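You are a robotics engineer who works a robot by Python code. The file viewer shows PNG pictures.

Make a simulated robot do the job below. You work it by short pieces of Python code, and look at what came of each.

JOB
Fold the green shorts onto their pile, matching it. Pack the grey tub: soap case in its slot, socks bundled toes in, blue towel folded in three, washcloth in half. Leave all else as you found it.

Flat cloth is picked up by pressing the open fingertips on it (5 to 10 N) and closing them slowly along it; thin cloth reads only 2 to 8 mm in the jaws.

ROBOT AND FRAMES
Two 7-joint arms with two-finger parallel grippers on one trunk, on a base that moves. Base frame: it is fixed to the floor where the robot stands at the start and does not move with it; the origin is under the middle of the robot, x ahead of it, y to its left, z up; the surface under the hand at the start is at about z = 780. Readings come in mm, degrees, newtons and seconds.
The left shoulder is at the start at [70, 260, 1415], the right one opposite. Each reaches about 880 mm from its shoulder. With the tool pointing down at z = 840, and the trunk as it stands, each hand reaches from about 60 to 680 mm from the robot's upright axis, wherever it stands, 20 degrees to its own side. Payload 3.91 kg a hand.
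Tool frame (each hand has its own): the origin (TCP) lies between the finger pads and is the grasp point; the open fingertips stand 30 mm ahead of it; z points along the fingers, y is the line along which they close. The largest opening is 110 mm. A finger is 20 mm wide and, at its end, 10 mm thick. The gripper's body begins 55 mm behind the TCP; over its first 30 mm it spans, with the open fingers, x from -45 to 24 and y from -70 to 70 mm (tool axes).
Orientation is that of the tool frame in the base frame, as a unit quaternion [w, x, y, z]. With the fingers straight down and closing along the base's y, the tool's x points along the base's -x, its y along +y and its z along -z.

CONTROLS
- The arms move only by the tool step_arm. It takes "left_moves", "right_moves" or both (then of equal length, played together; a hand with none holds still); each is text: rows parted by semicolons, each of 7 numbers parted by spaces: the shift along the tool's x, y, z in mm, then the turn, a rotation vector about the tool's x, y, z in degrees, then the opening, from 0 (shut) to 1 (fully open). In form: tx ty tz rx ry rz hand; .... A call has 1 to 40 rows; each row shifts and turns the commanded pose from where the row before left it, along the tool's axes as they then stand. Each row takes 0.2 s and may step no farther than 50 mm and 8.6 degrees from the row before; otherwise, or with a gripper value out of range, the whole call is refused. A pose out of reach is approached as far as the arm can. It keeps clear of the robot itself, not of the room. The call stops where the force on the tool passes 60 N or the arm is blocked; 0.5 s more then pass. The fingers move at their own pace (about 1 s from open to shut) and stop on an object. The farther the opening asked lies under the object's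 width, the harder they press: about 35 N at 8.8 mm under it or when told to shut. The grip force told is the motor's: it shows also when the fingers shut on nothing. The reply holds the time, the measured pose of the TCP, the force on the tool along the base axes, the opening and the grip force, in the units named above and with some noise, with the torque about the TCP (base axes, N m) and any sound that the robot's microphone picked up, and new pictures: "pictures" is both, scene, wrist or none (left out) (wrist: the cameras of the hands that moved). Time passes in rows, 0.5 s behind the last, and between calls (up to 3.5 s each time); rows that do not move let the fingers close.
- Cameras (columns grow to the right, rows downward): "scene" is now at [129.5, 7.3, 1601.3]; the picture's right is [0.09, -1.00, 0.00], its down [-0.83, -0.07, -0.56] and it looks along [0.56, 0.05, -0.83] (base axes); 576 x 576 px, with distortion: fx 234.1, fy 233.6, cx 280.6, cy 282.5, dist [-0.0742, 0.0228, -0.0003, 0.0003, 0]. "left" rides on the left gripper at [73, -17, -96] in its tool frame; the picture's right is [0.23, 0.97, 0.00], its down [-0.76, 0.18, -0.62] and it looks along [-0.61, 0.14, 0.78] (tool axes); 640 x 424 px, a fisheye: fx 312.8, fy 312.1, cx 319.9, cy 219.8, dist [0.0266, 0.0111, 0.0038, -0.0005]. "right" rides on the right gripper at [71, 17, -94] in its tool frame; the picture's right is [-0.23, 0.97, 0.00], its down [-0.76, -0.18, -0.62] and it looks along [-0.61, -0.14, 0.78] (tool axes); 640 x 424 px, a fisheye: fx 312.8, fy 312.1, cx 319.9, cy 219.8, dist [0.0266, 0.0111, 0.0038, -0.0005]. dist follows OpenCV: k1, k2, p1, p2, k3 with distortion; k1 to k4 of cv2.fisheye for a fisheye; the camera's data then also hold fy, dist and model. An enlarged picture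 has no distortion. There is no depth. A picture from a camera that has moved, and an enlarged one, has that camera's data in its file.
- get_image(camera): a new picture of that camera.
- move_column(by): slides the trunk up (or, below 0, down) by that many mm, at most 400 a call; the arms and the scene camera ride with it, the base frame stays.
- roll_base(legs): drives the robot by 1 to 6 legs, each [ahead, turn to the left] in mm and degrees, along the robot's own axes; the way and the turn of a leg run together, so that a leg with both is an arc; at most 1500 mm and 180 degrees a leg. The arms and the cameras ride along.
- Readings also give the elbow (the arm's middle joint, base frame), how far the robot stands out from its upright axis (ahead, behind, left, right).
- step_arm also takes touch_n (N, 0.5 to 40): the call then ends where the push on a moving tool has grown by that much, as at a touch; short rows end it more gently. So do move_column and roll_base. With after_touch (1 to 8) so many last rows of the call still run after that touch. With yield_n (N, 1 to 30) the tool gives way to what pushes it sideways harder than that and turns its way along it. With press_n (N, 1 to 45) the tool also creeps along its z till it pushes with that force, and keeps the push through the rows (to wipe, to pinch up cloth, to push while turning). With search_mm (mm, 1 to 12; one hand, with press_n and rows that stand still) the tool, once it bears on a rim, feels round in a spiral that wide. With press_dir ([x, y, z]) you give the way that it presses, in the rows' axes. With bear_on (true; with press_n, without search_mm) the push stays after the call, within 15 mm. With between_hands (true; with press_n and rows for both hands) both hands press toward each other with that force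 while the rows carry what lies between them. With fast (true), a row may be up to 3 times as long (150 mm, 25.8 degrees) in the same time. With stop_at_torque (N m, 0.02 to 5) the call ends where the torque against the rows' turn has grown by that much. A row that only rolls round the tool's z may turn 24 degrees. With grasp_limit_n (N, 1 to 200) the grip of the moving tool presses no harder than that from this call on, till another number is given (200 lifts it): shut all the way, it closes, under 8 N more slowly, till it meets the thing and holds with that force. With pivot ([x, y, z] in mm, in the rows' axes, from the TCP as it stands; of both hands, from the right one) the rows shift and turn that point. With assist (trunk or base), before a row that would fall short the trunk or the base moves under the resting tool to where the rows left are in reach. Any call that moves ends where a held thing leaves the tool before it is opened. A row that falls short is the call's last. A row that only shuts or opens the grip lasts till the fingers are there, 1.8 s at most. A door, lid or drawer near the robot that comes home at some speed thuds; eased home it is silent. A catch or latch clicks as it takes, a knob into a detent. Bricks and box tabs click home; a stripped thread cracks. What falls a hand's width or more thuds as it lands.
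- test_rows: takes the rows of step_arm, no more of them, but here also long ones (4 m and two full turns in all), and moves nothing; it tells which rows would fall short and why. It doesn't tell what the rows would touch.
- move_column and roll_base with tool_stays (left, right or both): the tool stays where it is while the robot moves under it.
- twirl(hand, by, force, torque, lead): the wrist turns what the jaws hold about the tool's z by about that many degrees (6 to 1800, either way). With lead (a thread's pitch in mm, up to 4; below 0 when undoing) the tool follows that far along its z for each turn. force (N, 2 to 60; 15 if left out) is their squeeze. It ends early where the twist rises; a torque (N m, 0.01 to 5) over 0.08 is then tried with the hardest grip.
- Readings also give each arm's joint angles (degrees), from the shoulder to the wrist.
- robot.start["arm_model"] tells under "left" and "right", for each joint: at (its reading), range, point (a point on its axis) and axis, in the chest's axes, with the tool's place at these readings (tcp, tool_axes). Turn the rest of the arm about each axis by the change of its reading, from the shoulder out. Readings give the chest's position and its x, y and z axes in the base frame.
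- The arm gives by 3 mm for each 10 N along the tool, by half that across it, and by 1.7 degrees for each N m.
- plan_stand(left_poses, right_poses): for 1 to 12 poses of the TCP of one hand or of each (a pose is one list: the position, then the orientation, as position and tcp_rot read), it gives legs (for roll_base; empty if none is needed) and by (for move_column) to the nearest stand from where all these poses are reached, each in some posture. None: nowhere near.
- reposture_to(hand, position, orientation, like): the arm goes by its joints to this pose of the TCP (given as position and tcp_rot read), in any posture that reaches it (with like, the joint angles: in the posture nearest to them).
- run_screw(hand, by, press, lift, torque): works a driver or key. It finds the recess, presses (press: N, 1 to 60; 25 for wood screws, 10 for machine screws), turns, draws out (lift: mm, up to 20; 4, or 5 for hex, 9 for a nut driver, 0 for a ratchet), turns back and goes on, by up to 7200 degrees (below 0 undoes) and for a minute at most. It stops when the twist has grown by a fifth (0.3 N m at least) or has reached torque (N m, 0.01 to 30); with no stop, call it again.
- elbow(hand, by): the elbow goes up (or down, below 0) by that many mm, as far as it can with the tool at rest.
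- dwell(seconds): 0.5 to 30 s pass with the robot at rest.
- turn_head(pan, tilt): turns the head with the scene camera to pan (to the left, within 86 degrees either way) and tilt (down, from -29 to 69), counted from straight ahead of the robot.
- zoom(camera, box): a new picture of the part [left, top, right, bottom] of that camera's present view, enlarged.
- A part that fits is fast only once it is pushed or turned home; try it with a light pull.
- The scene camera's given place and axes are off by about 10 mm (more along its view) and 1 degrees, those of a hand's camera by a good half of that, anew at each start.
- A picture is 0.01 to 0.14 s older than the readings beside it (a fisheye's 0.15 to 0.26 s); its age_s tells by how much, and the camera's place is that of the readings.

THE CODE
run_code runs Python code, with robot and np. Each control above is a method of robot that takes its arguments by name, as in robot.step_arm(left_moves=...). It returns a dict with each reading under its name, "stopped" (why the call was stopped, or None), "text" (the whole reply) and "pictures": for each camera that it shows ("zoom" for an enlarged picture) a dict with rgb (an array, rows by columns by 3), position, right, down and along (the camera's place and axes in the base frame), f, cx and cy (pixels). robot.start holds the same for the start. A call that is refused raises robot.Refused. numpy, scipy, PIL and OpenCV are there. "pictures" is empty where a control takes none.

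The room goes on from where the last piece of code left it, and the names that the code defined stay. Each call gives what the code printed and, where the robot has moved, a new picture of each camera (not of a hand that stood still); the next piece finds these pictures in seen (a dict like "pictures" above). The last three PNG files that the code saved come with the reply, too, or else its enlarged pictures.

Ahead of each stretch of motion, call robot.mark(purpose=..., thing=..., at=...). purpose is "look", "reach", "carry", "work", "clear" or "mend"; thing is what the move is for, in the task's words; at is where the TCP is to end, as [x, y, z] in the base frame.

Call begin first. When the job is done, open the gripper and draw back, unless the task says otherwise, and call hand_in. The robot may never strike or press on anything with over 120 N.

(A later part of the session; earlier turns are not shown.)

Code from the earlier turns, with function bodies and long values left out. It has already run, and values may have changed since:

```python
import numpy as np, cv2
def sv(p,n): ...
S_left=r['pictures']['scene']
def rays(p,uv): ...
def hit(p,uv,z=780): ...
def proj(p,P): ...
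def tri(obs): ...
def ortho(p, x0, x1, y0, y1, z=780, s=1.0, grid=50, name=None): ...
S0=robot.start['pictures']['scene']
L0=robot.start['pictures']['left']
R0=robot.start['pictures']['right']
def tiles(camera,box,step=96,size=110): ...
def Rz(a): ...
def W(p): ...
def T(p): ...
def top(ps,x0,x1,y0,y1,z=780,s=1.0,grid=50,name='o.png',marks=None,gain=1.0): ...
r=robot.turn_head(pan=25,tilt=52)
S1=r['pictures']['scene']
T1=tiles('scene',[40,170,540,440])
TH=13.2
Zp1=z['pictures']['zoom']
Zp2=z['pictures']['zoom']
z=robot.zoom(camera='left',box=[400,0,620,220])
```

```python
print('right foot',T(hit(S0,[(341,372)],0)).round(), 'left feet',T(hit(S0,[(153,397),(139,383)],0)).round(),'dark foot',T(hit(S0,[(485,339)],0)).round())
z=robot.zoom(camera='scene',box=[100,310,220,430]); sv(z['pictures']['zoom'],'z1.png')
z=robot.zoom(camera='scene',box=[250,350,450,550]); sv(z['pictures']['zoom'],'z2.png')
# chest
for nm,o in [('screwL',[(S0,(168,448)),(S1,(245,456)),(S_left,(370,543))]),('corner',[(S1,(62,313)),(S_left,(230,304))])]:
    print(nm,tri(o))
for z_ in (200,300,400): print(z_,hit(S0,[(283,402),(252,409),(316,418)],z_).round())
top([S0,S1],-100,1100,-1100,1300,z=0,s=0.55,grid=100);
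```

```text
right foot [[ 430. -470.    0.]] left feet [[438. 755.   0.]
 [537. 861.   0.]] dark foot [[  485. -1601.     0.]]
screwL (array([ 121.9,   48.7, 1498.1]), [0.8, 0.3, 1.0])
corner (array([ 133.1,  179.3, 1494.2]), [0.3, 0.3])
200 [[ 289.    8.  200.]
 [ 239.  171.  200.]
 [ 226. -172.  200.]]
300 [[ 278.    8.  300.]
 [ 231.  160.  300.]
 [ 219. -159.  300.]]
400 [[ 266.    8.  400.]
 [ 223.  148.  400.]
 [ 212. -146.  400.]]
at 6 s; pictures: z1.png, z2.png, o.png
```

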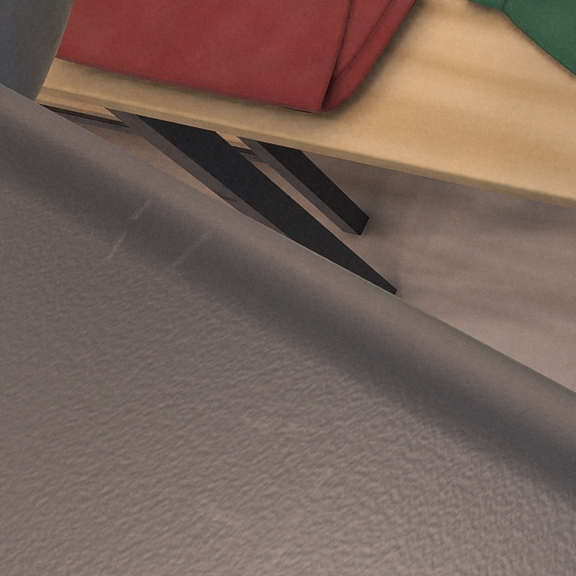

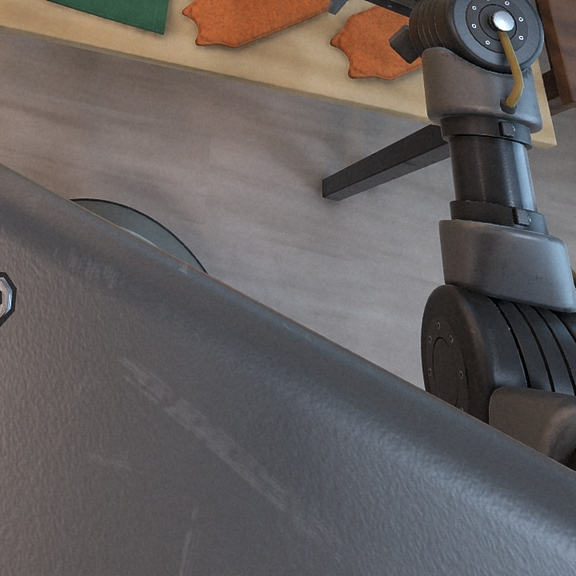

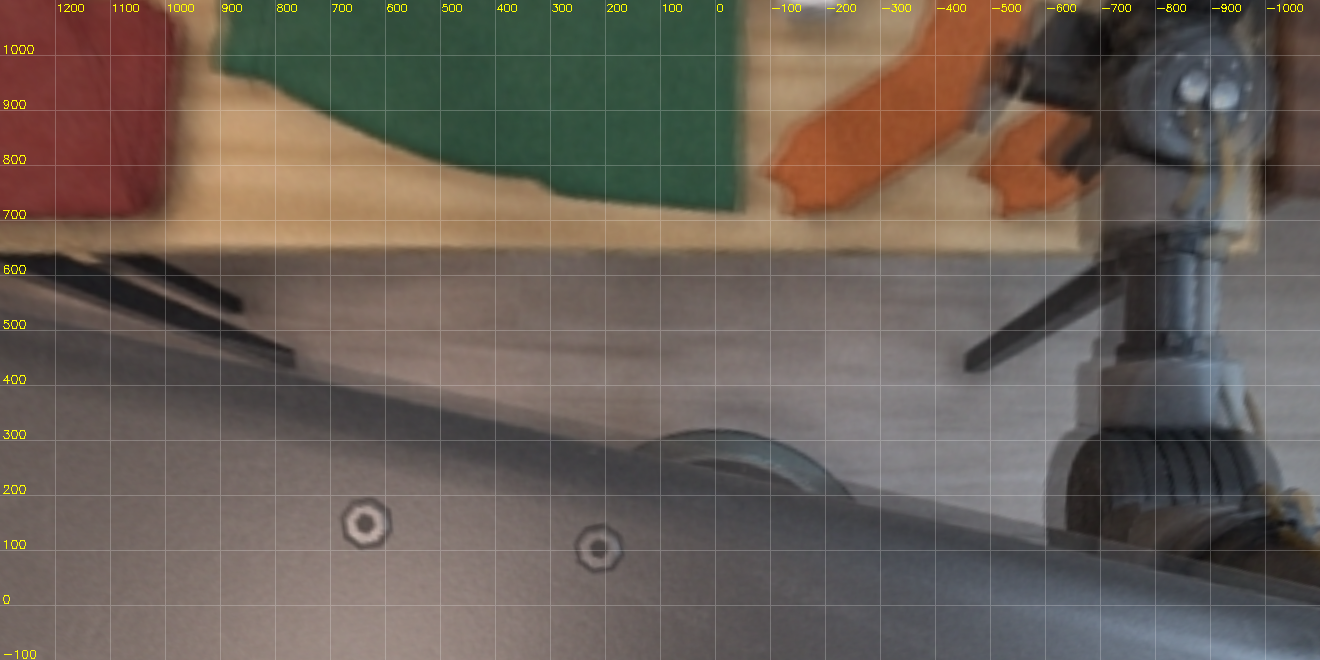

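```python
from scipy.spatial.transform import Rotation as Rot, Slerp
from scipy.interpolate import PchipInterpolator
R00=np.diag([-1.,1,-1])
def q2R(q): return Rot.from_quat([q[1],q[2],q[3],q[0]]).as_matrix()
def R2q(R):
    q=Rot.from_matrix(R).as_quat(); return [float(q[3]),float(q[0]),float(q[1]),float(q[2])]
def ori(psi=0,tilt=0,lean=0,ldir=0):
    # table frame: hand faces psi, fingers tilted forward by tilt; then fingers leaned by 'lean' toward direction ldir
    R=Rz(psi)@Rot.from_euler('y',-tilt,degrees=True).as_matrix()@R00
    ax=Rz(ldir)@np.array([0,-1.,0])
    return Rot.from_rotvec(np.radians(lean)*ax).as_matrix()@R
ST=dict(r)
def upd(r):
    global ST
    for k,v in r.items():
        if k!='pictures': ST[k]=v
    return r
def pose(h): return T(ST[h+'_position']), Rz(-TH)@q2R(ST[h+'_tcp_rot'])
def tip(h):
    p,R=pose(h); return p+30*R[:,2]
def base():
    x,y,hd=ST['robot x, y, heading']; p=T([x,y,0]); return np.array([p[0],p[1],hd-TH])
def show(r=None):
    if r is not None and r.get('stopped'): print('STOPPED:',r['stopped'])
    for h in('left','right'):
        p,R=pose(h)
        print(h,'tip',tip(h).round(1),'z',R[:,2].round(2),'face',round(np.degrees(np.arctan2(R[1,1],R[0,1]))-90),'open',ST[h+'_opening'],'gf',ST[h+'_gripper_force'],'F',T(ST[h+'_ft_force']).round(1),'elb',T(ST[h+'_elbow']).round(),'q',np.round(ST[h+'_joint angles']).astype(int).tolist())
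    print('base',base().round(1),'chest z',ST['chest position'][2],'t',ST['clock'])
    if r is not None:
        for l in r['text'].split('\n'):
            if l and not any(l.startswith(k) for k in ('clock','left_','right_','trunk','robot x','stands','chest','head')): print('  >',l)
def rows_from(p,R,seq):
    # seq of (tip position, R, opening mm) in the table frame
    out=[]
    for tp,Rn,o in seq:
        pn=np.array(tp,float)-30*Rn[:,2]
        t=R.T@(pn-p); rv=np.degrees(Rot.from_matrix(R.T@Rn).as_rotvec())
        out.append(list(t)+list(rv)+[min(1,max(0,o/110.))]); p,R=pn,Rn
    return out
def txt(rows): return '; '.join(' '.join('%.3f'%x for x in r) for r in rows)
def test(h,seq):
    p,R=pose(h)
    r=robot.test_rows(**{h+'_moves':txt(rows_from(p,R,seq))}); return r['text']
for x in (150,50,0,-50,-100,-150):
    print(x,test('right',[(T([x,0,790]),ori(-13.2),110)]))
```

```text
150 every row is in reach
50 every row is in reach
0 right hand would fall short: row 1 (row 1: the arm would meet the robot's body; short by 42.0 mm and 0.0 degrees; no clear posture reaches the last pose from here; it does with the base -100.0 mm ahead and 0.0 to the left; it does with the tool turned by [-21.0, 21.0, 0.0] degrees about the base axes; with assist the robot looks for a place from which the rows are in reach)
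-50 right hand would fall short: row 1 (row 1: the arm would meet the robot's body; short by 94.0 mm and 0.0 degrees; no clear posture reaches the last pose from here; it does with the base -100.0 mm ahead and 0.0 to the left; with assist the robot looks for a place from which the rows are in reach)
-100 right hand would fall short: row 1 (row 1: the arm would meet the robot's body; short by 146.0 mm and 0.0 degrees; no clear posture reaches the last pose from here; it does with the base 200.0 mm ahead and 0.0 to the left; with assist the robot looks for a place from which the rows are in reach)
-150 right hand would fall short: row 1 (row 1: the arm would meet the robot's body; short by 197.0 mm and 0.0 degrees; no clear posture reaches the last pose from here; it does with the base 100.0 mm ahead and 0.0 to the left; with assist the robot looks for a place from which the rows are in reach)
at 6 s; pictures: scene
```

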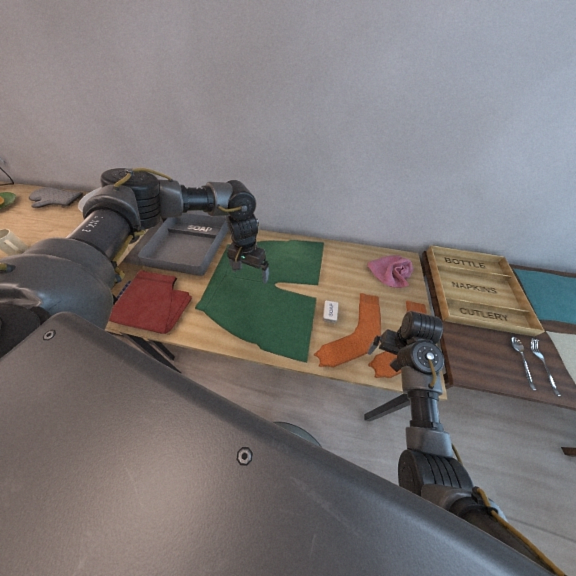

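```python
def emu(seq,b,cz):
    b0=base(); Rr=Rz(b0[2]-b[2]); out=[]
    for tp,R,o in seq:
        q=Rr@(np.array(tp,float)-[b[0],b[1],0])+[b0[0],b0[1],ST['chest position'][2]-cz]
        out.append((q,Rr@R,o))
    return out
def etest(h,seq,b,cz):
    t=test(h,emu(seq,b,cz)); return t[:230]
Rf=[([440,-15,850],ori(90),55),([440,-15,782],ori(90),55),([740,-15,1060],ori(90,0,8,0),0),([1025,-15,800],ori(90,0,15,0),0)]
Lf=[([565,425,850],ori(-90),55),([565,425,782],ori(-90),55),([740,425,960],ori(-90,0,5,0),0),([915,425,800],ori(-90,0,0,0),0)]
Rm=[([1000,185,850],ori(0,15),55),([1000,185,782],ori(0,15),55)]
Lm=[([770,185,850],ori(0,0),55),([770,185,782],ori(0,0),55)]
for b in [(300,270,8),(330,270,8),(330,250,15)]:
  for cz in (1300,1220):
    print(b,cz)
    for n,h,s in [('Rf','right',Rf),('Lf','left',Lf),('Rm','right',Rm),('Lm','left',Lm)]:
        print('   ',n,etest(h,s,b,cz))
```

```text
(300, 270, 8) 1300
    Rf right hand would fall short: row 1, 2, 3, 4 (row 1: the arm would meet the robot's body; short by 398.0 mm and 76.0 degrees; another posture of the arm reaches the last pose; with assist the robot looks for a place from which the 
    Lf every row is in reach
    Rm every row is in reach
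    Lm left hand would fall short: row 1, 2 (row 1: the arm would meet the other arm; short by 87.0 mm and 2.0 degrees; the last pose is in reach with the trunk moved by -250.0 mm; with assist the robot looks for a place from which the r
(300, 270, 8) 1220
    Rf right hand would fall short: row 1, 2, 3, 4 (row 1: the arm would meet the robot's body; short by 420.0 mm and 76.0 degrees; another posture of the arm reaches the last pose; with assist the robot looks for a place from which the 
    Lf every row is in reach
    Rm every row is in reach
    Lm left hand would fall short: row 1, 2 (row 1: the arm would meet the other arm; short by 88.0 mm and 2.0 degrees; the last pose is in reach with the trunk moved by -200.0 mm; with assist the robot looks for a place from which the r
(330, 270, 8) 1300
    Rf right hand would fall short: row 1, 2, 3, 4 (row 1: the arm would meet the robot's body; short by 423.0 mm and 76.0 degrees; another posture of the arm reaches the last pose; with assist the robot looks for a place from which the 
    Lf every row is in reach
    Rm every row is in reach
    Lm left hand would fall short: row 1, 2 (row 1: the arm would meet the other arm; short by 82.0 mm and 2.0 degrees; no clear posture reaches the last pose from here; with assist the robot looks for a place from which the rows are in 
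(330, 270, 8) 1220
    Rf right hand would fall short: row 1, 2, 3, 4 (row 1: the arm would meet the robot's body; short by 443.0 mm and 76.0 degrees; another posture of the arm reaches the last pose; with assist the robot looks for a place from which the 
    Lf left hand would fall short: row 1 (row 1: joint 3, 4 at its end (1 is at the shoulder); short by 15.0 mm and 4.0 degrees; another posture of the arm reaches the last pose; with assist the robot looks for a place from which the row
    Rm every row is in reach
    Lm left hand would fall short: row 1, 2 (row 1: joint 5, 7 at its end (1 is at the shoulder); short by 154.0 mm and 2.0 degrees; no clear posture reaches the last pose from here; with assist the robot looks for a place from which the
(330, 250, 15) 1300
    Rf right hand would fall short: row 1, 2, 3, 4 (row 1: the arm would meet the robot's body; short by 447.0 mm and 70.0 degrees; another posture of the arm reaches the last pose; with assist the robot looks for a place from which the 
    Lf every row is in reach
    Rm every row is in reach
    Lm left hand would fall short: row 1, 2 (row 1: the arm would meet the other arm; short by 117.0 mm and 3.0 degrees; no clear posture reaches the last pose from here; with assist the robot looks for a place from which the rows are in
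(330, 250, 15) 1220
    Rf right hand would fall short: row 1, 2, 3, 4 (row 1: the arm would meet the robot's body; short by 470.0 mm and 70.0 degrees; another posture of the arm reaches the last pose; with assist the robot looks for a place from which the 
    Lf every row is in reach
    Rm every row is in reach
    Lm left hand would fall short: row 1, 2 (row 1: the arm would meet the other arm; short by 116.0 mm and 4.0 degrees; no clear posture reaches the last pose from here; with assist the robot looks for a place from which the rows are in
at 6 s; pictures: scene
```

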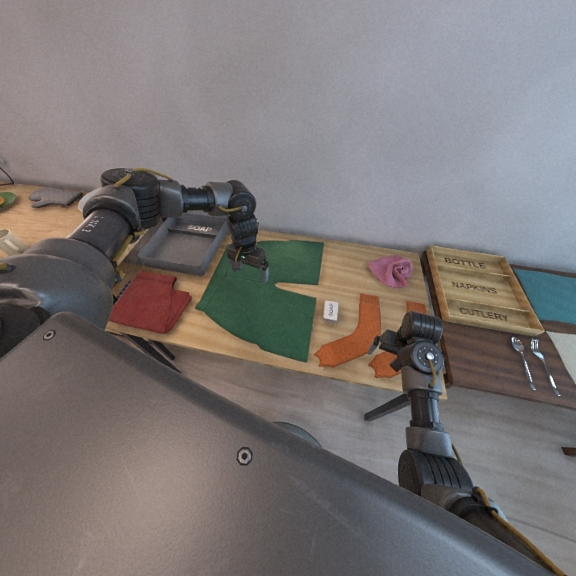

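```python
AM=robot.start['arm_model']
def rodr(a,t):
    K=np.array([[0,-a[2],a[1]],[a[2],0,-a[0]],[-a[1],a[0],0]]); return np.eye(3)+np.sin(t)*K+(1-np.cos(t))*K@K
AMn={h:dict(at=np.array(m['at']),rg=np.array(m['range']),pt=np.array(m['point']),ax=np.array([np.array(a)/np.linalg.norm(a) for a in m['axis']]),tcp=np.array(m['tcp']),R=np.array(m['tool_axes']).T) for h,m in AM.items()}
def fk(h,q):
    m=AMn[h]; R=np.eye(3); t=np.zeros(3); P=[];A=[]
    for i in range(7):
        P.append(R@m['pt'][i]+t); A.append(R@m['ax'][i])
        Ri=rodr(m['ax'][i],np.radians(q[i]-m['at'][i])); t=t+R@(m['pt'][i]-Ri@m['pt'][i]); R=R@Ri
    return R@m['tcp']+t,R@m['R'],np.array(P),np.array(A)
def ik(h,p,R,q0,it=60,mid=0.0):
    m=AMn[h]; q=np.array(q0,float); lo,hi=m['rg'][:,0]+2,m['rg'][:,1]-2
    for k in range(it):
        pc,Rc,P,A=fk(h,q)
        e=np.r_[p-pc,200*Rot.from_matrix(R@Rc.T).as_rotvec()]
        if np.linalg.norm(e)<0.5 and (mid==0 or k>8): break
        J=np.vstack([np.cross(A,pc-P).T,200*A.T])
        n=np.linalg.norm(e); e=e*min(1,80/max(n,1e-9))
        w=np.ones(7)
        for _ in range(3):
            Jw=J*w; Ji=Jw.T@np.linalg.inv(Jw@Jw.T+100*np.eye(6)); dq=w*(Ji@e)
            if mid and k<8:
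                g=-((q-(lo+hi)/2)/((hi-lo)/2))**5*mid; dq=dq+w*((np.eye(7)-Ji@Jw)@g)
            qn=q+np.degrees(dq); bad=((qn<lo)|(qn>hi))&(w>0)
            if not bad.any(): break
            w[bad]=0; q[bad]=np.clip(qn[bad],lo[bad],hi[bad])
        q=np.clip(q+np.degrees(dq),lo,hi)
    pc,Rc,P,A=fk(h,q)
    return q,np.linalg.norm(np.r_[p-pc,200*Rot.from_matrix(R@Rc.T).as_rotvec()]),P
def to_chest(tp,R,b,cz):
    Rb=Rz(b[2]); return Rb.T@(np.array(tp,float)-30*R[:,2]-[b[0],b[1],cz]),Rb.T@R
def follow(h,seq,b,cz,q0,n=8,verbose=True):
    q=np.array(q0,float); p,R,_,_=fk(h,q); worst=0
    for tp,Rn,o in seq:
        pn,Rn=to_chest(tp,Rn,b,cz); sl=Slerp([0,1],Rot.from_matrix([R,Rn])); w=0
        for s in np.linspace(0,1,n+1)[1:]:
            q,e,P=ik(h,p+(pn-p)*s,sl(s).as_matrix(),q,mid=0.1); w=max(w,e)
        p,R=pn,Rn; worst=max(worst,w)
        if verbose: print('   ',h,np.round(tp),'err %.0f'%w,'q',q.round().astype(int),'elbow',(Rz(b[2])@P[3]+[b[0],b[1],cz]).round())
    return worst,q
qL=np.array(ST['left_joint angles']); qR=np.array(ST['right_joint angles'])
print(fk('right',qL)[0].round(),fk('right',qL)[1].round(2))
for b,cz in [((300,270,8),1300),((300,270,8),1220)]:
    print(b,cz)
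    follow('left',Lf+Lm,b,cz,qL); follow('right',Rf+Rm,b,cz,qR); print('  high elbow'); follow('right',Rf+Rm,b,cz,qL)
```

```text
[ 551. -349. -412.] [[-1.    0.01 -0.  ]
 [ 0.01  1.    0.  ]
 [ 0.    0.   -1.  ]]
(300, 270, 8) 1300
    left [565 425 850] err 0 q [  81    6 -122  131  -70  -28  114] elbow [ 698.  604. 1222.]
    left [565 425 782] err 0 q [  69   10 -121  120  -69  -35  101] elbow [ 671.  625. 1152.]
    left [740 425 960] err 0 q [  99   12 -114  113  -67   -5   92] elbow [ 696.  638. 1350.]
    left [915 425 800] err 0 q [  75  -14 -134   23  -57   28   44] elbow [ 688.  470. 1184.]
    left [770 185 850] err 13 q [ 68 -21 -88  53 -82 -23 153] elbow [ 670.  418. 1171.]
    left [770 185 782] err 19 q [ 53 -21 -70  42 -76 -46 131] elbow [ 632.  415. 1101.]
    right [440 -15 850] err 53 q [ -38  -21   28  142   11 -105 -127] elbow [ 193.  115. 1000.]
    right [440 -15 782] err 45 q [ -49   -4    4  140   29  -91 -116] elbow [ 138.    9. 1031.]
    right [ 740  -15 1060] err 284 q [   0   70  -61  142   82 -113 -112] elbow [ 468. -320. 1148.]
    right [1025  -15  800] err 634 q [ 37  10   9  56 -20 -79 -74] elbow [ 661.  -14. 1021.]
    right [1000  185  850] err 0 q [ 38  -5 -15  64  29 -89  -6] elbow [ 654.  100. 1024.]
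    right [1000  185  782] err 0 q [ 37  -6 -10  54  17 -77   2] elbow [ 647.  103. 1019.]
  high elbow
    right [440 -15 850] err 53 q [  55   60 -145  142   -8  -63   39] elbow [ 601. -274. 1164.]
    right [440 -15 782] err 45 q [  49   51 -137  140  -29  -72   64] elbow [ 620. -231. 1116.]
    right [ 740  -15 1060] err 48 q [ 128   52 -130  140  -67    0   90] elbow [ 654. -229. 1439.]
    right [1025  -15  800] err 0 q [  72   29 -102   47  -51   -5   28] elbow [ 751.  -89. 1188.]
    right [1000  185  850] err 0 q [ 66  13 -69  49 -71 -36 121] elbow [ 758.   16. 1159.]
    right [1000  185  782] err 0 q [ 58   9 -60  38 -58 -42 103] elbow [ 737.   35. 1115.]
(300, 270, 8) 1220
    left [565 425 850] err 0 q [ 100    0 -126  141  -57  -20  124] elbow [ 708.  564. 1271.]
    left [565 425 782] err 0 q [  84    5 -123  133  -68  -27  116] elbow [ 704.  596. 1163.]
    left [740 425 960] err 0 q [ 111   12 -112  117  -66    6   95] elbow [ 676.  640. 1346.]
    left [915 425 800] err 0 q [  85   -6 -119   43  -66   17   46] elbow [ 709.  521. 1174.]
    left [770 185 850] err 10 q [ 82 -21 -95  64 -82  -5 167] elbow [ 691.  422. 1173.]
    left [770 185 782] err 13 q [ 70 -21 -90  55 -82 -19 156] elbow [ 675.  419. 1104.]
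    right [440 -15 850] err 125 q [ -31  -21   35  142    9 -113 -131] elbow [228. 117. 898.]
    right [440 -15 782] err 117 q [ -35  -21   31  142   10 -109 -128] elbow [208. 116. 910.]
    right [ 740  -15 1060] err 273 q [  32   68  -73  142   82 -113 -100] elbow [ 548. -302. 1083.]
    right [1025  -15  800] err 372 q [ 38   7  11  70  -2 -94 -93] elbow [665.   8. 944.]
    right [1000  185  850] err 0 q [  44   -1  -24   71   42 -103  -12] elbow [682.  83. 968.]
    right [1000  185  782] err 0 q [ 39  -5 -16  65  34 -91  -9] elbow [658. 100. 948.]
  high elbow
    right [440 -15 850] err 117 q [  78   81 -145  142  -32  -28   42] elbow [ 527. -335. 1180.]
    right [440 -15 782] err 111 q [  57   63 -145  142   -9  -59   39] elbow [ 594. -284. 1097.]
    right [ 740  -15 1060] err 285 q [ 142   51 -129  139  -70   15   89] elbow [ 615. -232. 1409.]
    right [1025  -15  800] err 0 q [  83   34 -107   61  -57   -4   36] elbow [ 755. -118. 1169.]
    right [1000  185  850] err 0 q [ 81  16 -89  61 -75 -19 141] elbow [ 780.    3. 1163.]
    right [1000  185  782] err 0 q [ 72  14 -84  53 -69 -25 131] elbow [ 769.   13. 1111.]
at 6 s; pictures: none, as the robot has not moved
```

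```python
def arc(b,a,t):
    h=np.radians(b[2]); tt=np.radians(t)
    c=a if abs(tt)<1e-6 else a*np.sin(tt/2)/(tt/2)
    return np.array([b[0]+c*np.cos(h+tt/2),b[1]+c*np.sin(h+tt/2),b[2]+t])
def two_arcs(goal,hmid):
    b=base(); t1=hmid-b[2]; t2=goal[2]-hmid
    d1=arc([0,0,b[2]],1,t1)[:2]; d2=arc([0,0,hmid],1,t2)[:2]
    a=np.linalg.solve(np.stack([d1,d2],1),np.array(goal[:2])-b[:2])
    return [[float(a[0]),float(t1)],[float(a[1]),float(t2)]]
def three(goal,a1,a3):
    from scipy.optimize import fsolve
    b=base()
    def f(x):
        e=arc(arc(arc(b,a1,x[0]-b[2]),x[1],0),a3,goal[2]-x[0]); return e[:2]-np.array(goal[:2])
    d=np.array(goal[:2])-b[:2]
    x=fsolve(f,[np.degrees(np.arctan2(d[1],d[0])),np.linalg.norm(d)])
    return [[a1,float(x[0]-b[2])],[float(x[1]),0],[a3,float(goal[2]-x[0])]]
Rf=[([440,-15,850],ori(90),55),([440,-15,782],ori(90),55),([680,-15,950],ori(90,0,8,0),0)]
Rf2=[([840,-15,950],ori(90,0,8,0),0),([1025,-15,800],ori(90,0,12,0),0)]
Lf=[([565,425,850],ori(-90),55),([565,425,782],ori(-90),55),([660,425,900],ori(-90,0,0,0),0)]
Lf2=[([820,425,900],ori(-90,0,0,0),0),([915,425,800],ori(-90,0,0,0),0)]
for cz in (1300,):
    w,q=follow('left',Lf,(170,200,3),cz,qL); follow('left',Lf2+Lm,(330,208,3),cz,q)
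    w,q=follow('right',Rf,(170,200,3),cz,qR); follow('right',Rf2+Rm,(330,208,3),cz,q)
legs=three((170,200,3),50,50); print(legs)
robot.mark(purpose='reach',thing='green shorts',at=W([565,425,812]).tolist())
r=upd(robot.roll_base(legs=legs)); show(r)
```

```text
left [565 425 850] err 0 q [  82   29 -114  116  -68  -18   81] elbow [ 556.  641. 1237.]
    left [565 425 782] err 0 q [  70   29 -110  106  -65  -24   71] elbow [ 539.  638. 1175.]
    left [660 425 900] err 0 q [  90   26 -112  100  -68   -4   71] elbow [ 571.  622. 1286.]
    left [820 425 900] err 0 q [  90   25 -113  100  -67   -4   72] elbow [ 734.  622. 1290.]
    left [915 425 800] err 0 q [  76   13 -109   58  -64    0   44] elbow [ 744.  548. 1199.]
    left [770 185 850] err 6 q [ 72  -7 -96  78 -82 -16 170] elbow [ 742.  415. 1180.]
    left [770 185 782] err 3 q [ 63  -8 -96  68 -77 -23 162] elbow [ 720.  407. 1132.]
    right [440 -15 850] err 17 q [  37   41 -109  142   82 -113  -63] elbow [ 441. -272. 1050.]
    right [440 -15 782] err 3 q [  -1   33  -58  129   58 -109  -82] elbow [ 271. -239.  968.]
    right [680 -15 950] err 95 q [  13   15  -23  120   31 -113  -92] elbow [ 371. -133.  947.]
    right [840 -15 950] err 108 q [  12   21  -30  120   45 -113  -97] elbow [ 518. -163.  954.]
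    right [1025  -15  800] err 137 q [ 38   0  -1  57  -2 -83 -84] elbow [ 669.  -37. 1020.]
    right [1000  185  850] err 0 q [ 41 -16 -23  55  40 -84 -10] elbow [ 666.   80. 1047.]
    right [1000  185  782] err 0 q [ 39 -13 -21  47  14 -74  14] elbow [ 662.   63. 1035.]
[[50, 73.75587799931041], [180.69844064140918, 0], [50, -57.55587799931041]]
left tip [699.  586.2 972.4] z [-0.  0. -1.] face 4 open 110.0 gf 0.0 F [ 0.2  0.1 -0.1] elb [ 513.  703. 1348.] q [79, 40, -100, 80, -71, -6, 130]
right tip [676.8  62.8 874.7] z [ 0.  0. -1.] face 4 open 110.0 gf 0.0 F [-0.  -0.1  0.4] elb [ 381.  -23. 1057.] q [15, -2, -14, 88, 7, -103, 7]
base [168.5 202.9   3.5] chest z 1415.0 t 13.4
at 13 s; pictures: scene, right, left
```

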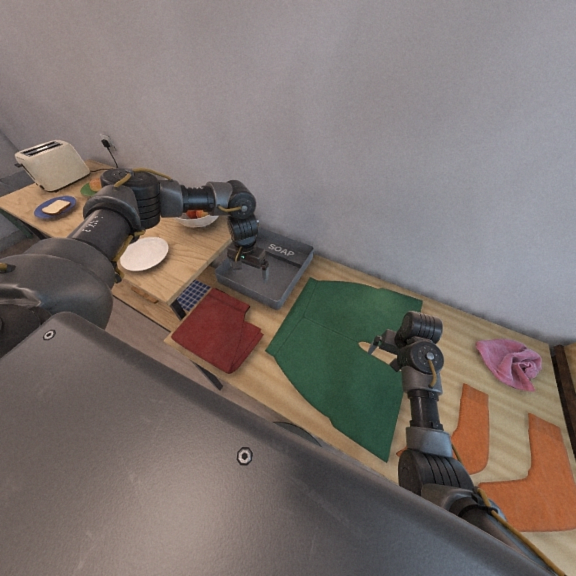

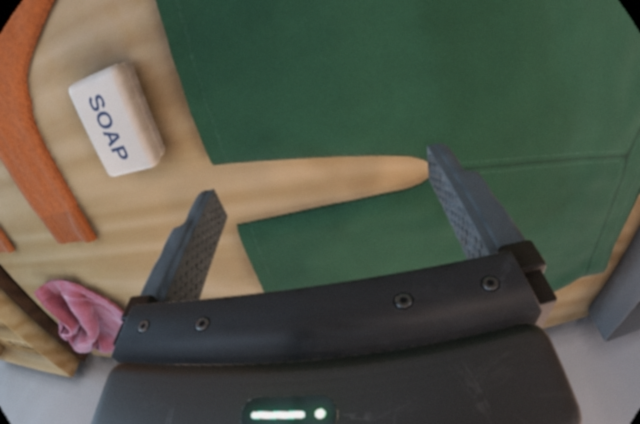

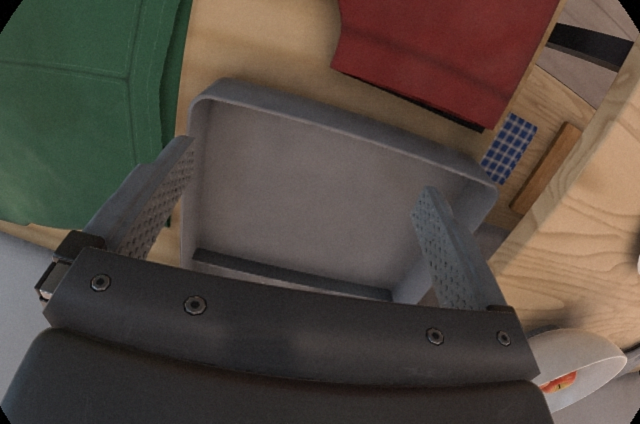

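```python
S2,L1,R1=seen['scene'],seen['left'],seen['right']
T2=tiles('scene',[150,220,576,540])
top(T2,330,1150,-560,900,s=1.0,name='o.png')
top([R1],550,1100,-300,500,s=1.2,name='o1.png')
top([L1],550,1150,200,900,s=1.2,name='o2.png');
```

```text
at 13 s; pictures: o.png, o1.png, o2.png
```

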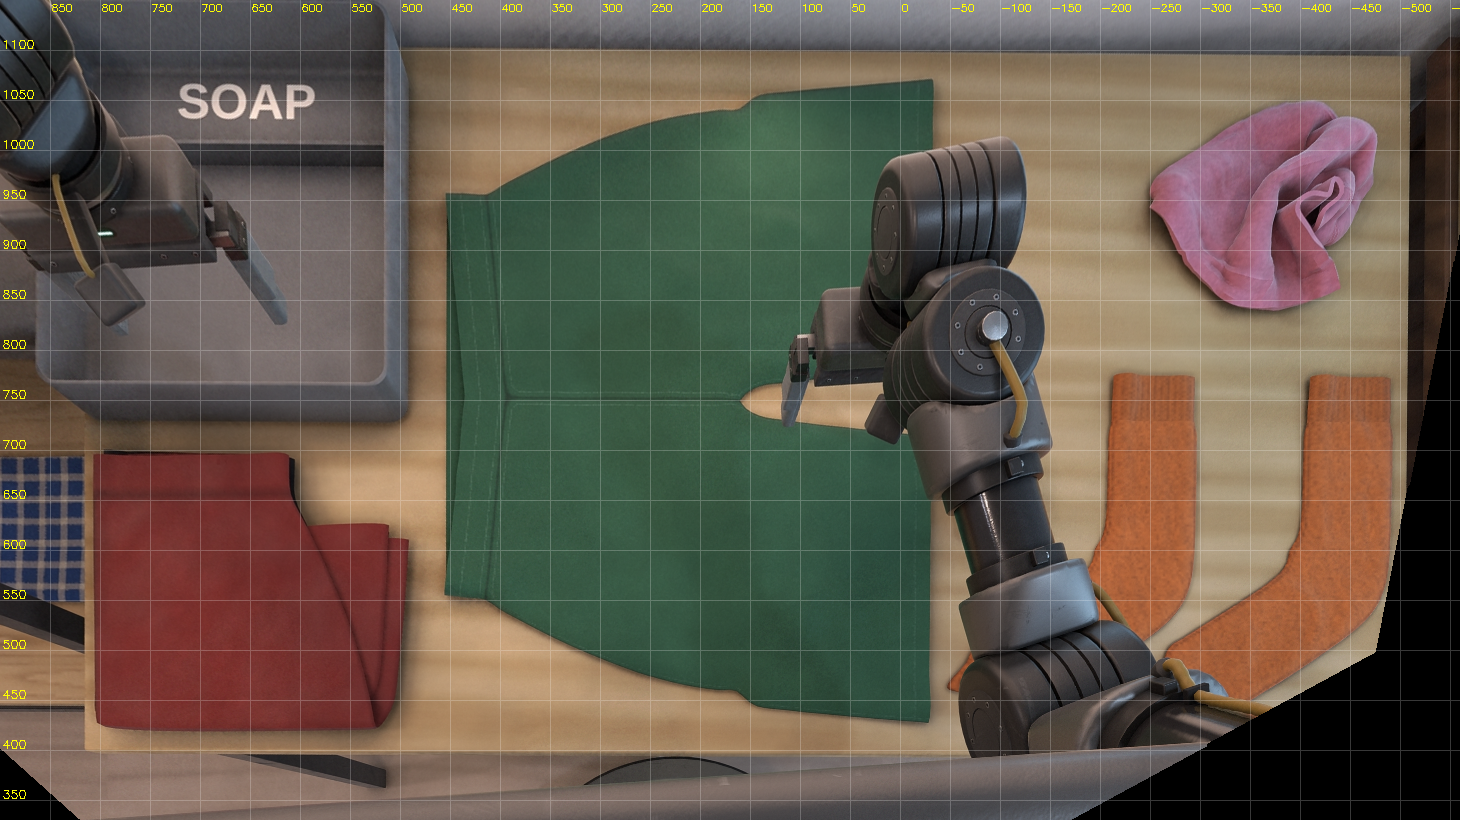

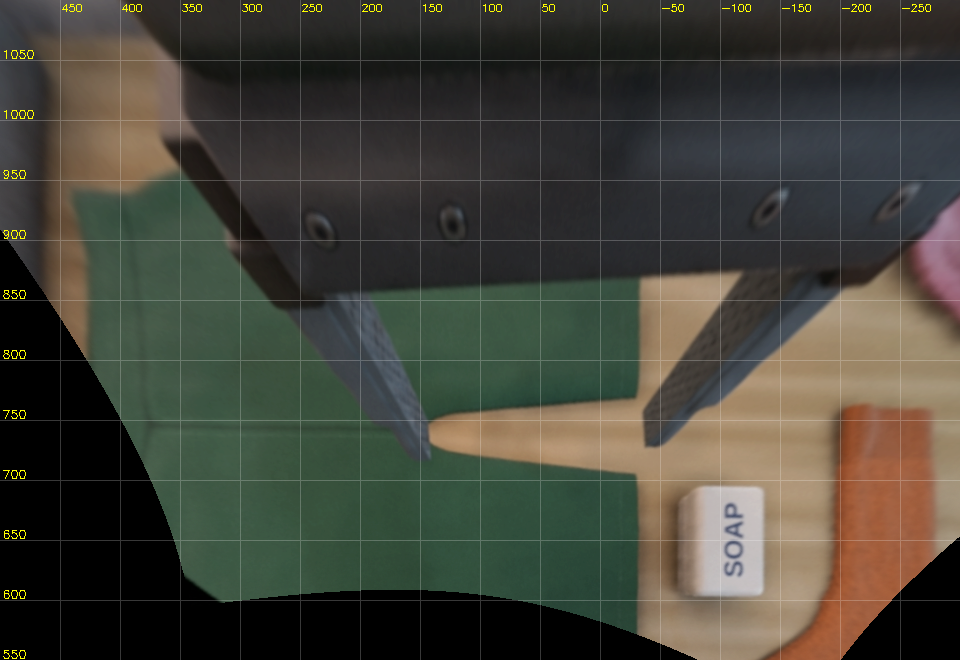

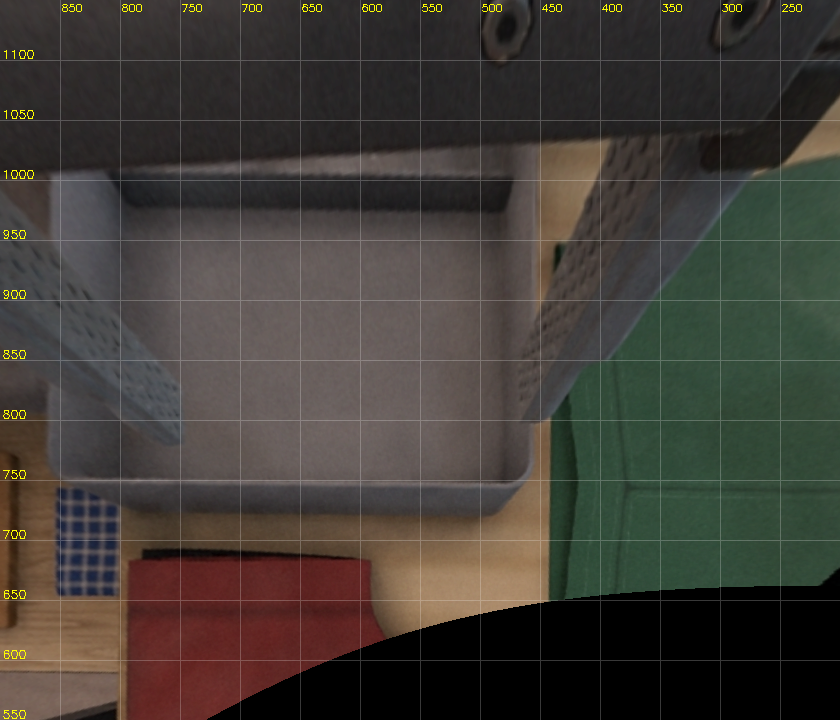

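```python
ims=[];FZ={}
for h in('left','right'):
    p,R=pose(h); row=[]
    for sgn in(-1,1):
        c=W(p+R@np.array([0,sgn*55,30])); uv=proj(seen[h],c)[0]
        z=robot.zoom(camera=h,box=[int(uv[0]-35),int(uv[1]-25),int(uv[0]+35),int(uv[1]+45)])['pictures']['zoom']; FZ[h,sgn]=z
        im=z['rgb'].copy()
        for P,col in [([0,sgn*55,30],(255,0,0)),([10,sgn*55,30],(255,255,0)),([-10,sgn*55,30],(0,255,255)),([10,sgn*65,30],(255,0,255))]:
            a=proj(z,W(p+R@np.array(P)))[0]; cv2.circle(im,(int(a[0]),int(a[1])),4,col,-1)
        row.append(im)
    ims.append(np.hstack(row))
sv(np.vstack(ims),'a.png')
```

```text
at 13 s; pictures: a.png
```

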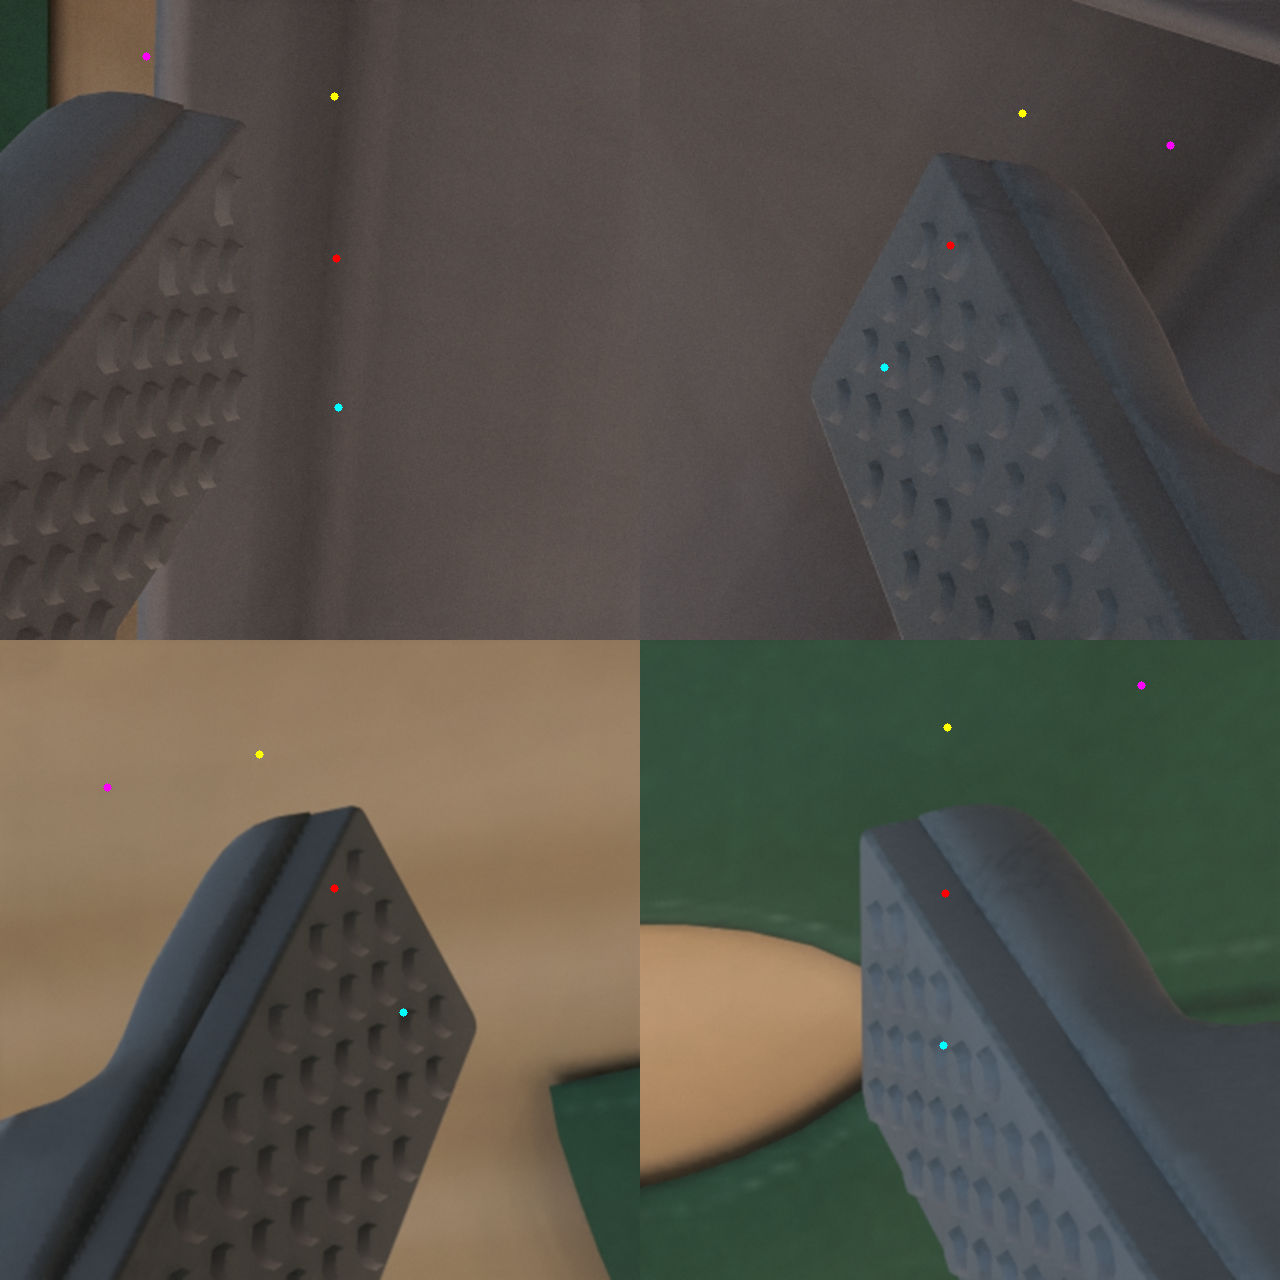

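```python
from scipy.optimize import least_squares
def camR(p): return np.stack([p['right'],p['down'],p['along']],1)
def dcam(p,uv=None,app=None):
    d=rays(p,[uv])[0] if uv is not None else (W([app[0],app[1],780])-p['position'])
    d=camR(p).T@d; return d/np.linalg.norm(d)
OBS=[]  # (camera, picture, point name, direction in camera axes)
def add(c,p,**kw):
    for n,a in kw.items(): OBS.append((c,p,n,dcam(p,app=a)))
add('scene',S1,crotch=(751.1,161.1),nih=(716.7,-30),fih=(783.3,-30),noh=(427.8,-27.8),foh=(1074.4,-30),toe1=(464.4,-48.9),toe2=(464.4,-244.4),toe2b=(423.3,-268.9),cl=(780,-215.6),cr=(776.7,-294.4),jn=(755.6,396.7),wn=(558.9,460))
add('scene',S2,crotch=(749,160),noh=(428,-29),foh=(1071,-33),jn=(752,393),wn=(555,455),wf=(957,454),cl=(777,-214),cr=(774,-294),rwl=(695,806),rwr=(696,612))
add('left',L0,crotch=(739,150),nih=(702,-40),jn=(742,384),wn=(547,454))
add('right',R0,nih=(693.8,-47),fih=(760,-47.7),toe1=(458.5,-62.3),toe2=(453.8,-250),toe2b=(417.7,-271.5))
add('right',R1,crotch=(738.3,142.5),nih=(705,-30.8),fih=(769,-30.8),jn=(745.8,375),cl=(762.5,-204),cr=(758.3,-275.8),wf=(941.7,440))
add('left',L1,jn=(744,377.5),rwl=(683.3,791.7),rwr=(683.3,591.7),wf=(945.8,436.7))
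FING=[]
for h,sgn,a,b in [('left',-1,(243,124),(250,405)),('left',1,(298,153),(172,392)),('right',-1,(358,166),(477,388)),('right',1,(222,194),(225,472))]:
    p,R=pose(h)
    for sx,uv in((1,a),(-1,b)): FING.append((h,FZ[h,sgn],W(p),Rz(TH)@R,sx,sgn,dcam(FZ[h,sgn],uv=uv)))
CAMS=['scene','left','right']; CAL={c:np.zeros(6) for c in CAMS}
ZT=None; ZFREE={'rwl','rwr'}
def ba():
    names=sorted({o[2] for o in OBS}); X0=[]
    for n in names:
        c,p,_,d=[o for o in OBS if o[2]==n][0]; d=camR(p)@d; X0.append(p['position']+d*(780-p['position'][2])/d[2])
    x0=np.r_[np.zeros(18),778,9,np.array(X0).ravel()]
    def res(x):
        out=[]; C={c:(x[6*i:6*i+3],Rot.from_rotvec(np.radians(x[6*i+3:6*i+6])).as_matrix()) for i,c in enumerate(CAMS)}
        X=x[20:].reshape(-1,3)
        def one(c,p,P,d,s):
            R=camR(p); e=(R@C[c][1]).T@(P-p['position']-R@C[c][0]); return (e/np.linalg.norm(e)-d)/s
        for c,p,n,d in OBS: out+=list(one(c,p,X[names.index(n)],d,0.002 if c=='scene' else 0.005))
        for h,p,tp,R,sx,sg,d in FING: out+=list(one(h,p,tp+R@np.array([sx*x[19],sg*55,30]),d,0.003))
        for i,c in enumerate(CAMS):
            k=1 if c=='scene' else .6
            out+=list(x[6*i:6*i+3]/(np.array([7,7,12])*k))+list(x[6*i+3:6*i+6]/(.7*k))
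        out.append((x[18]-780)/8 if ZT is None else (x[18]-ZT)/.5)
        for i,n in enumerate(names):
            if n not in ZFREE: out.append((X[i,2]-x[18]-4)/2.5)
        return np.array(out)
    s=least_squares(res,x0,loss='soft_l1'); x=s.x
    for i,c in enumerate(CAMS): CAL[c]=x[6*i:6*i+6]; print(c,CAL[c].round(2))
    print('table z',x[18].round(1),'pad',x[19].round(1),'cost',round(s.cost,1))
    for n,X in zip(names,x[20:].reshape(-1,3)): print(n,T(X).round(1),end='; ')
def fix(p,c):
    if isinstance(p,list): return [fix(a,c) for a in p]
    q=dict(p); R=camR(p); q['position']=p['position']+R@CAL[c][:3]
    R2=R@Rot.from_rotvec(np.radians(CAL[c][3:])).as_matrix(); q['right'],q['down'],q['along']=R2.T; return q
ba()
```

```text
scene [-0.85  3.01  2.66 -0.57  0.27  0.38]
left [ 5.87 -1.14  0.74  0.16 -0.27 -0.32]
right [  0.    -2.04 -14.77  -0.2   -0.17  -0.16]
table z 777.7 pad 9.5 cost 17.6
cl [ 760.7 -217.7  781.2]; cr [ 757.3 -296.2  780.8]; crotch [736.8 152.7 778.6]; fih [766.3 -35.2 781. ]; foh [1049.2  -38.1  781.8]; jn [739.  384.2 783. ]; nih [699.6 -34.8 781.2]; noh [416.  -30.9 781.8]; rwl [676.9 779.5 799.4]; rwr [677.4 593.3 798.9]; toe1 [451.8 -51.8 781.5]; toe2 [ 448.2 -246.   781.4]; toe2b [ 409.7 -268.9  781.8]; wf [937.6 442.8 784.6]; wn [545.7 448.6 784.1];
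at 13 s; pictures: none, as the robot has not moved
```

```python
Rf=[([436,-8,850],ori(90),55),([436,-8,780],ori(90),55),([680,-10,950],ori(90,0,5,0),0)]
Rf2=[([840,-12,950],ori(90,0,5,0),0),([1020,-15,800],ori(90,0,12,0),0)]
Lf=[([566,425,850],ori(-90),55),([566,425,780],ori(-90),55),([650,424,900],ori(-90,0,0,0),0)]
Lf2=[([810,422,900],ori(-90,0,0,0),0),([910,420,800],ori(-90,0,0,0),0)]
Rm=[([990,180,850],ori(0,10),55),([990,180,782],ori(0,10),55)]
Lm=[([765,180,850],ori(-0,0),55),([765,180,782],ori(0,0),55)]
for cz in (1415,1340,1290):
    print(cz)
    w,q=follow('left',Lf,base(),cz,qL); follow('left',Lf2+Lm,(330,213,3.5),cz,q)
    w,q=follow('right',Rf,base(),cz,qL); follow('right',Rf2+Rm,(330,213,3.5),cz,q)
```

```text
1415
    left [566 425 850] err 0 q [  64   27 -108   97  -62  -26   63] elbow [ 522.  632. 1252.]
    left [566 425 780] err 0 q [ 51  26 -98  82 -58 -31  46] elbow [ 485.  620. 1187.]
    left [650 424 900] err 0 q [  70   24 -102   86  -68  -17   57] elbow [ 547.  614. 1286.]
    left [810 422 900] err 0 q [  72   22 -106   86  -66  -15   60] elbow [ 717.  613. 1295.]
    left [910 420 800] err 0 q [  61   -4 -115   17  -55   11   27] elbow [ 709.  444. 1221.]
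    left [765 180 850] err 0 q [ 47 -11 -71  53 -80 -49 138] elbow [ 663.  396. 1171.]
    left [765 180 782] err 0 q [ 36 -12 -58  43 -56 -61 104] elbow [ 618.  387. 1130.]
    right [436  -8 850] err 0 q [  54   35 -112  120  -66  -47   85] elbow [ 522. -228. 1211.]
    right [436  -8 780] err 0 q [ 37  37 -97 106 -56 -50  59] elbow [ 456. -244. 1157.]
    right [680 -10 950] err 0 q [  76   34 -104   99  -68  -19   67] elbow [ 585. -218. 1328.]
    right [840 -12 950] err 0 q [  78   35 -107  100  -66  -18   66] elbow [ 744. -216. 1337.]
    right [1020  -15  800] err 5 q [  59    0 -145    7  -29   30   52] elbow [ 723.   -3. 1196.]
    right [990 180 850] err 4 q [  67  -15 -145   19  -41   23  155] elbow [ 730.   93. 1251.]
    right [990 180 782] err 242 q [  67  -21 -145    4  -31    6  163] elbow [ 714.  128. 1255.]
1340
    left [566 425 850] err 0 q [  75   28 -112  109  -66  -21   75] elbow [ 546.  639. 1241.]
    left [566 425 780] err 0 q [  63   28 -107   97  -63  -27   63] elbow [ 521.  634. 1176.]
    left [650 424 900] err 0 q [  83   25 -110   97  -68   -9   68] elbow [ 565.  622. 1287.]
    left [810 422 900] err 0 q [  84   23 -112   97  -67   -8   70] elbow [ 732.  620. 1292.]
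    left [910 420 800] err 0 q [  70    9 -107   49  -63   -2   39] elbow [ 735.  531. 1205.]
    left [765 180 850] err 0 q [ 67  -9 -97  72 -80 -21 167] elbow [ 726.  405. 1192.]
    left [765 180 782] err 0 q [ 55 -10 -88  57 -76 -33 149] elbow [ 690.  398. 1130.]
    right [436  -8 850] err 0 q [  69   29 -122  135  -71  -42  108] elbow [ 579. -193. 1203.]
    right [436  -8 780] err 0 q [  55   34 -113  121  -66  -47   86] elbow [ 526. -226. 1140.]
    right [680 -10 950] err 0 q [  90   34 -111  108  -69  -11   76] elbow [ 595. -220. 1329.]
    right [840 -12 950] err 0 q [  91   36 -112  108  -68  -11   75] elbow [ 751. -219. 1333.]
    right [1020  -15  800] err 0 q [  68   15 -101   37  -53   -6   27] elbow [ 763.  -90. 1196.]
    right [990 180 850] err 0 q [ 63  -3 -60  30 -65 -43 106] elbow [ 754.   28. 1182.]
    right [990 180 782] err 0 q [ 53  -7 -39  22 -37 -55  69] elbow [ 723.   44. 1135.]
1290
    left [566 425 850] err 0 q [  83   28 -114  116  -68  -17   82] elbow [ 556.  640. 1237.]
    left [566 425 780] err 0 q [  72   28 -111  106  -65  -23   72] elbow [ 540.  638. 1173.]
    left [650 424 900] err 0 q [  91   25 -113  103  -68   -4   73] elbow [ 568.  624. 1286.]
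    left [810 422 900] err 0 q [  92   23 -114  103  -67   -3   75] elbow [ 734.  623. 1290.]
    left [910 420 800] err 0 q [  77   12 -110   61  -64    0   47] elbow [ 744.  552. 1198.]
    left [765 180 850] err 10 q [ 73  -9 -96  77 -82 -14 170] elbow [ 740.  410. 1178.]
    left [765 180 782] err 7 q [ 65 -10 -97  69 -78 -22 164] elbow [ 720.  403. 1130.]
    right [436  -8 850] err 5 q [  90   16 -145  142  -49  -40  114] elbow [ 628. -115. 1262.]
    right [436  -8 780] err 0 q [  66   30 -122  131  -69  -44  102] elbow [ 569. -201. 1138.]
    right [680 -10 950] err 0 q [  99   34 -114  112  -69   -5   80] elbow [ 593. -220. 1327.]
    right [840 -12 950] err 0 q [  99   36 -115  113  -68   -5   79] elbow [ 749. -220. 1328.]
    right [1020  -15  800] err 0 q [  74   20 -104   50  -56   -6   35] elbow [ 772. -120. 1185.]
    right [990 180 850] err 0 q [ 71  -1 -76  39 -75 -29 126] elbow [ 772.   17. 1174.]
    right [990 180 782] err 0 q [ 62  -5 -61  25 -61 -41 103] elbow [ 750.   37. 1129.]
at 13 s; pictures: none, as the robot has not moved
```

```python
from scipy.interpolate import CubicSpline
OPEN={'left':110.,'right':110.}
def sample(h,wps,n,ts,ease=True):
    p,R=pose(h); P=[p+30*R[:,2]]; Rs=[R]; O=[OPEN[h]]
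    for w in wps:
        P.append(np.array(w[0],float) if w[0] is not None else P[-1]); Rs.append(w[1] if w[1] is not None else Rs[-1]); O.append(w[2] if len(w)>2 and w[2] is not None else O[-1])
    s=np.arange(1,n+1)/n
    if ease: s=s-0.6*np.sin(2*np.pi*s)/(2*np.pi)
    s=np.clip(s,0,1)
    f=PchipInterpolator(ts,np.array(P)); sl=Slerp(ts,Rot.from_matrix(Rs))
    return [(f(a),sl(a).as_matrix(),float(np.interp(a,ts,O))) for a in s]
def plan(left=None,right=None,step=40,rot=8.0,n=None,ease=True):
    hs={h:w for h,w in(('left',left),('right',right)) if w}
    D={}
    for h,wps in hs.items():
        p,R=pose(h); a=p+30*R[:,2]; d=[]
        for w in wps:
            b=np.array(w[0],float) if w[0] is not None else a; Rn=w[1] if w[1] is not None else R
            d.append(max(np.linalg.norm(b-a)/step,np.degrees(Rot.from_matrix(R.T@Rn).magnitude())/rot,0.3)); a,R=b,Rn
        D[h]=np.array(d)
    if len(hs)==2 and len(left)==len(right): D={h:np.maximum(D['left'],D['right']) for h in hs}
    ts={h:np.r_[0,np.cumsum(d)]/d.sum() for h,d in D.items()}
    for t in ts.values(): t[-1]=1
    n0=n or max(2,int(np.ceil(max(d.sum() for d in D.values())*(1.25 if ease else 1))))
    for ez in ([True,False] if ease else [False]):
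        for m in range(min(n0,40),41):
            seqs={h:sample(h,w,m,ts[h],ez) for h,w in hs.items()}
            rows={h:rows_from(*pose(h),s) for h,s in seqs.items()}
            if all(np.linalg.norm(r_[:3])<=49.5 and (np.linalg.norm(r_[3:6])<=8.5 or (np.linalg.norm(r_[3:5])<0.02 and abs(r_[5])<20)) for rs in rows.values() for r_ in rs): return rows,seqs
    raise ValueError('too long')
def go(left=None,right=None,step=40,rot=8.0,n=None,ease=True,dry=False,hold=0,force=False,quiet=False,**kw):
    rows,seqs=plan(left,right,step,rot,n,ease)
    for h in rows: rows[h]+= [[0,0,0,0,0,0,rows[h][-1][6]]]*hold
    a={h+'_moves':txt(r_) for h,r_ in rows.items()}
    t=robot.test_rows(**a)['text']
    if dry or (t!='every row is in reach' and not force):
        print('rows',len(list(rows.values())[0]),'TEST:',t)
        if dry: return t
        raise RuntimeError('not in reach')
    r=upd(robot.step_arm(**a,**kw))
    for h,s in seqs.items(): OPEN[h]=s[-1][2] if not r.get('stopped') or s[-1][2]==s[0][2] else ST[h+'_opening']
    if not quiet: show(r)
    return r
def mark(purpose,thing,tp): robot.mark(purpose=purpose,thing=thing,at=(W(tp)+[0,0,30]).round(0).tolist())
def repost(h,tp,R,like):
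    r=upd(robot.reposture_to(hand=h,position=W(np.array(tp,float)-30*R[:,2]).tolist(),orientation=R2q(Rz(TH)@R),like=[float(x) for x in like])); show(r); return r
def pics(*cs):
    return [fix(robot.get_image(camera=c)['pictures'][c],c) for c in cs]
w,qq=follow('right',[([436,-8,945],ori(90),55)],base(),1415,qL)
mark('reach','green shorts',[436,-8,850])
r=repost('right',[436,-8,945],ori(90),qq)
mark('reach','green shorts',[566,422,850])
r=go(left=[([566,422,945],ori(-90),55)],right=[([436,-8,945],ori(90),55)])
r=upd(robot.move_column(by=-95)); show(r)
```

```text
right [436  -8 945] err 0 q [  73   27 -125  139  -72  -41  113] elbow [ 592. -181. 1299.]
left tip [699.1 586.6 972.2] z [-0.  0. -1.] face 4 open 110.0 gf 0.0 F [-0.  -0.1  0. ] elb [ 513.  703. 1348.] q [78, 40, -100, 80, -71, -6, 130]
right tip [436.2  -8.2 944.7] z [ 0. -0. -1.] face -270 open 110.0 gf 0.1 F [-0.1 -0.1  0. ] elb [ 592. -182. 1295.] q [73, 27, -124, 139, -73, -42, 114]
base [168.5 202.9   3.5] chest z 1415.5 t 17.0
Traceback (most recent call last):
  File "code20", line 54, in <module>
    r=go(left=[([566,422,945],ori(-90),55)],right=[([436,-8,945],ori(90),55)])
  File "code20", line 41, in go
    r=upd(robot.step_arm(**a,**kw))
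          ~~~~~~~~~~~~~~^^^^^^^^^^
Refused: row 6 steps farther than a row can; nothing moved
at 17 s; pictures: scene, right
```

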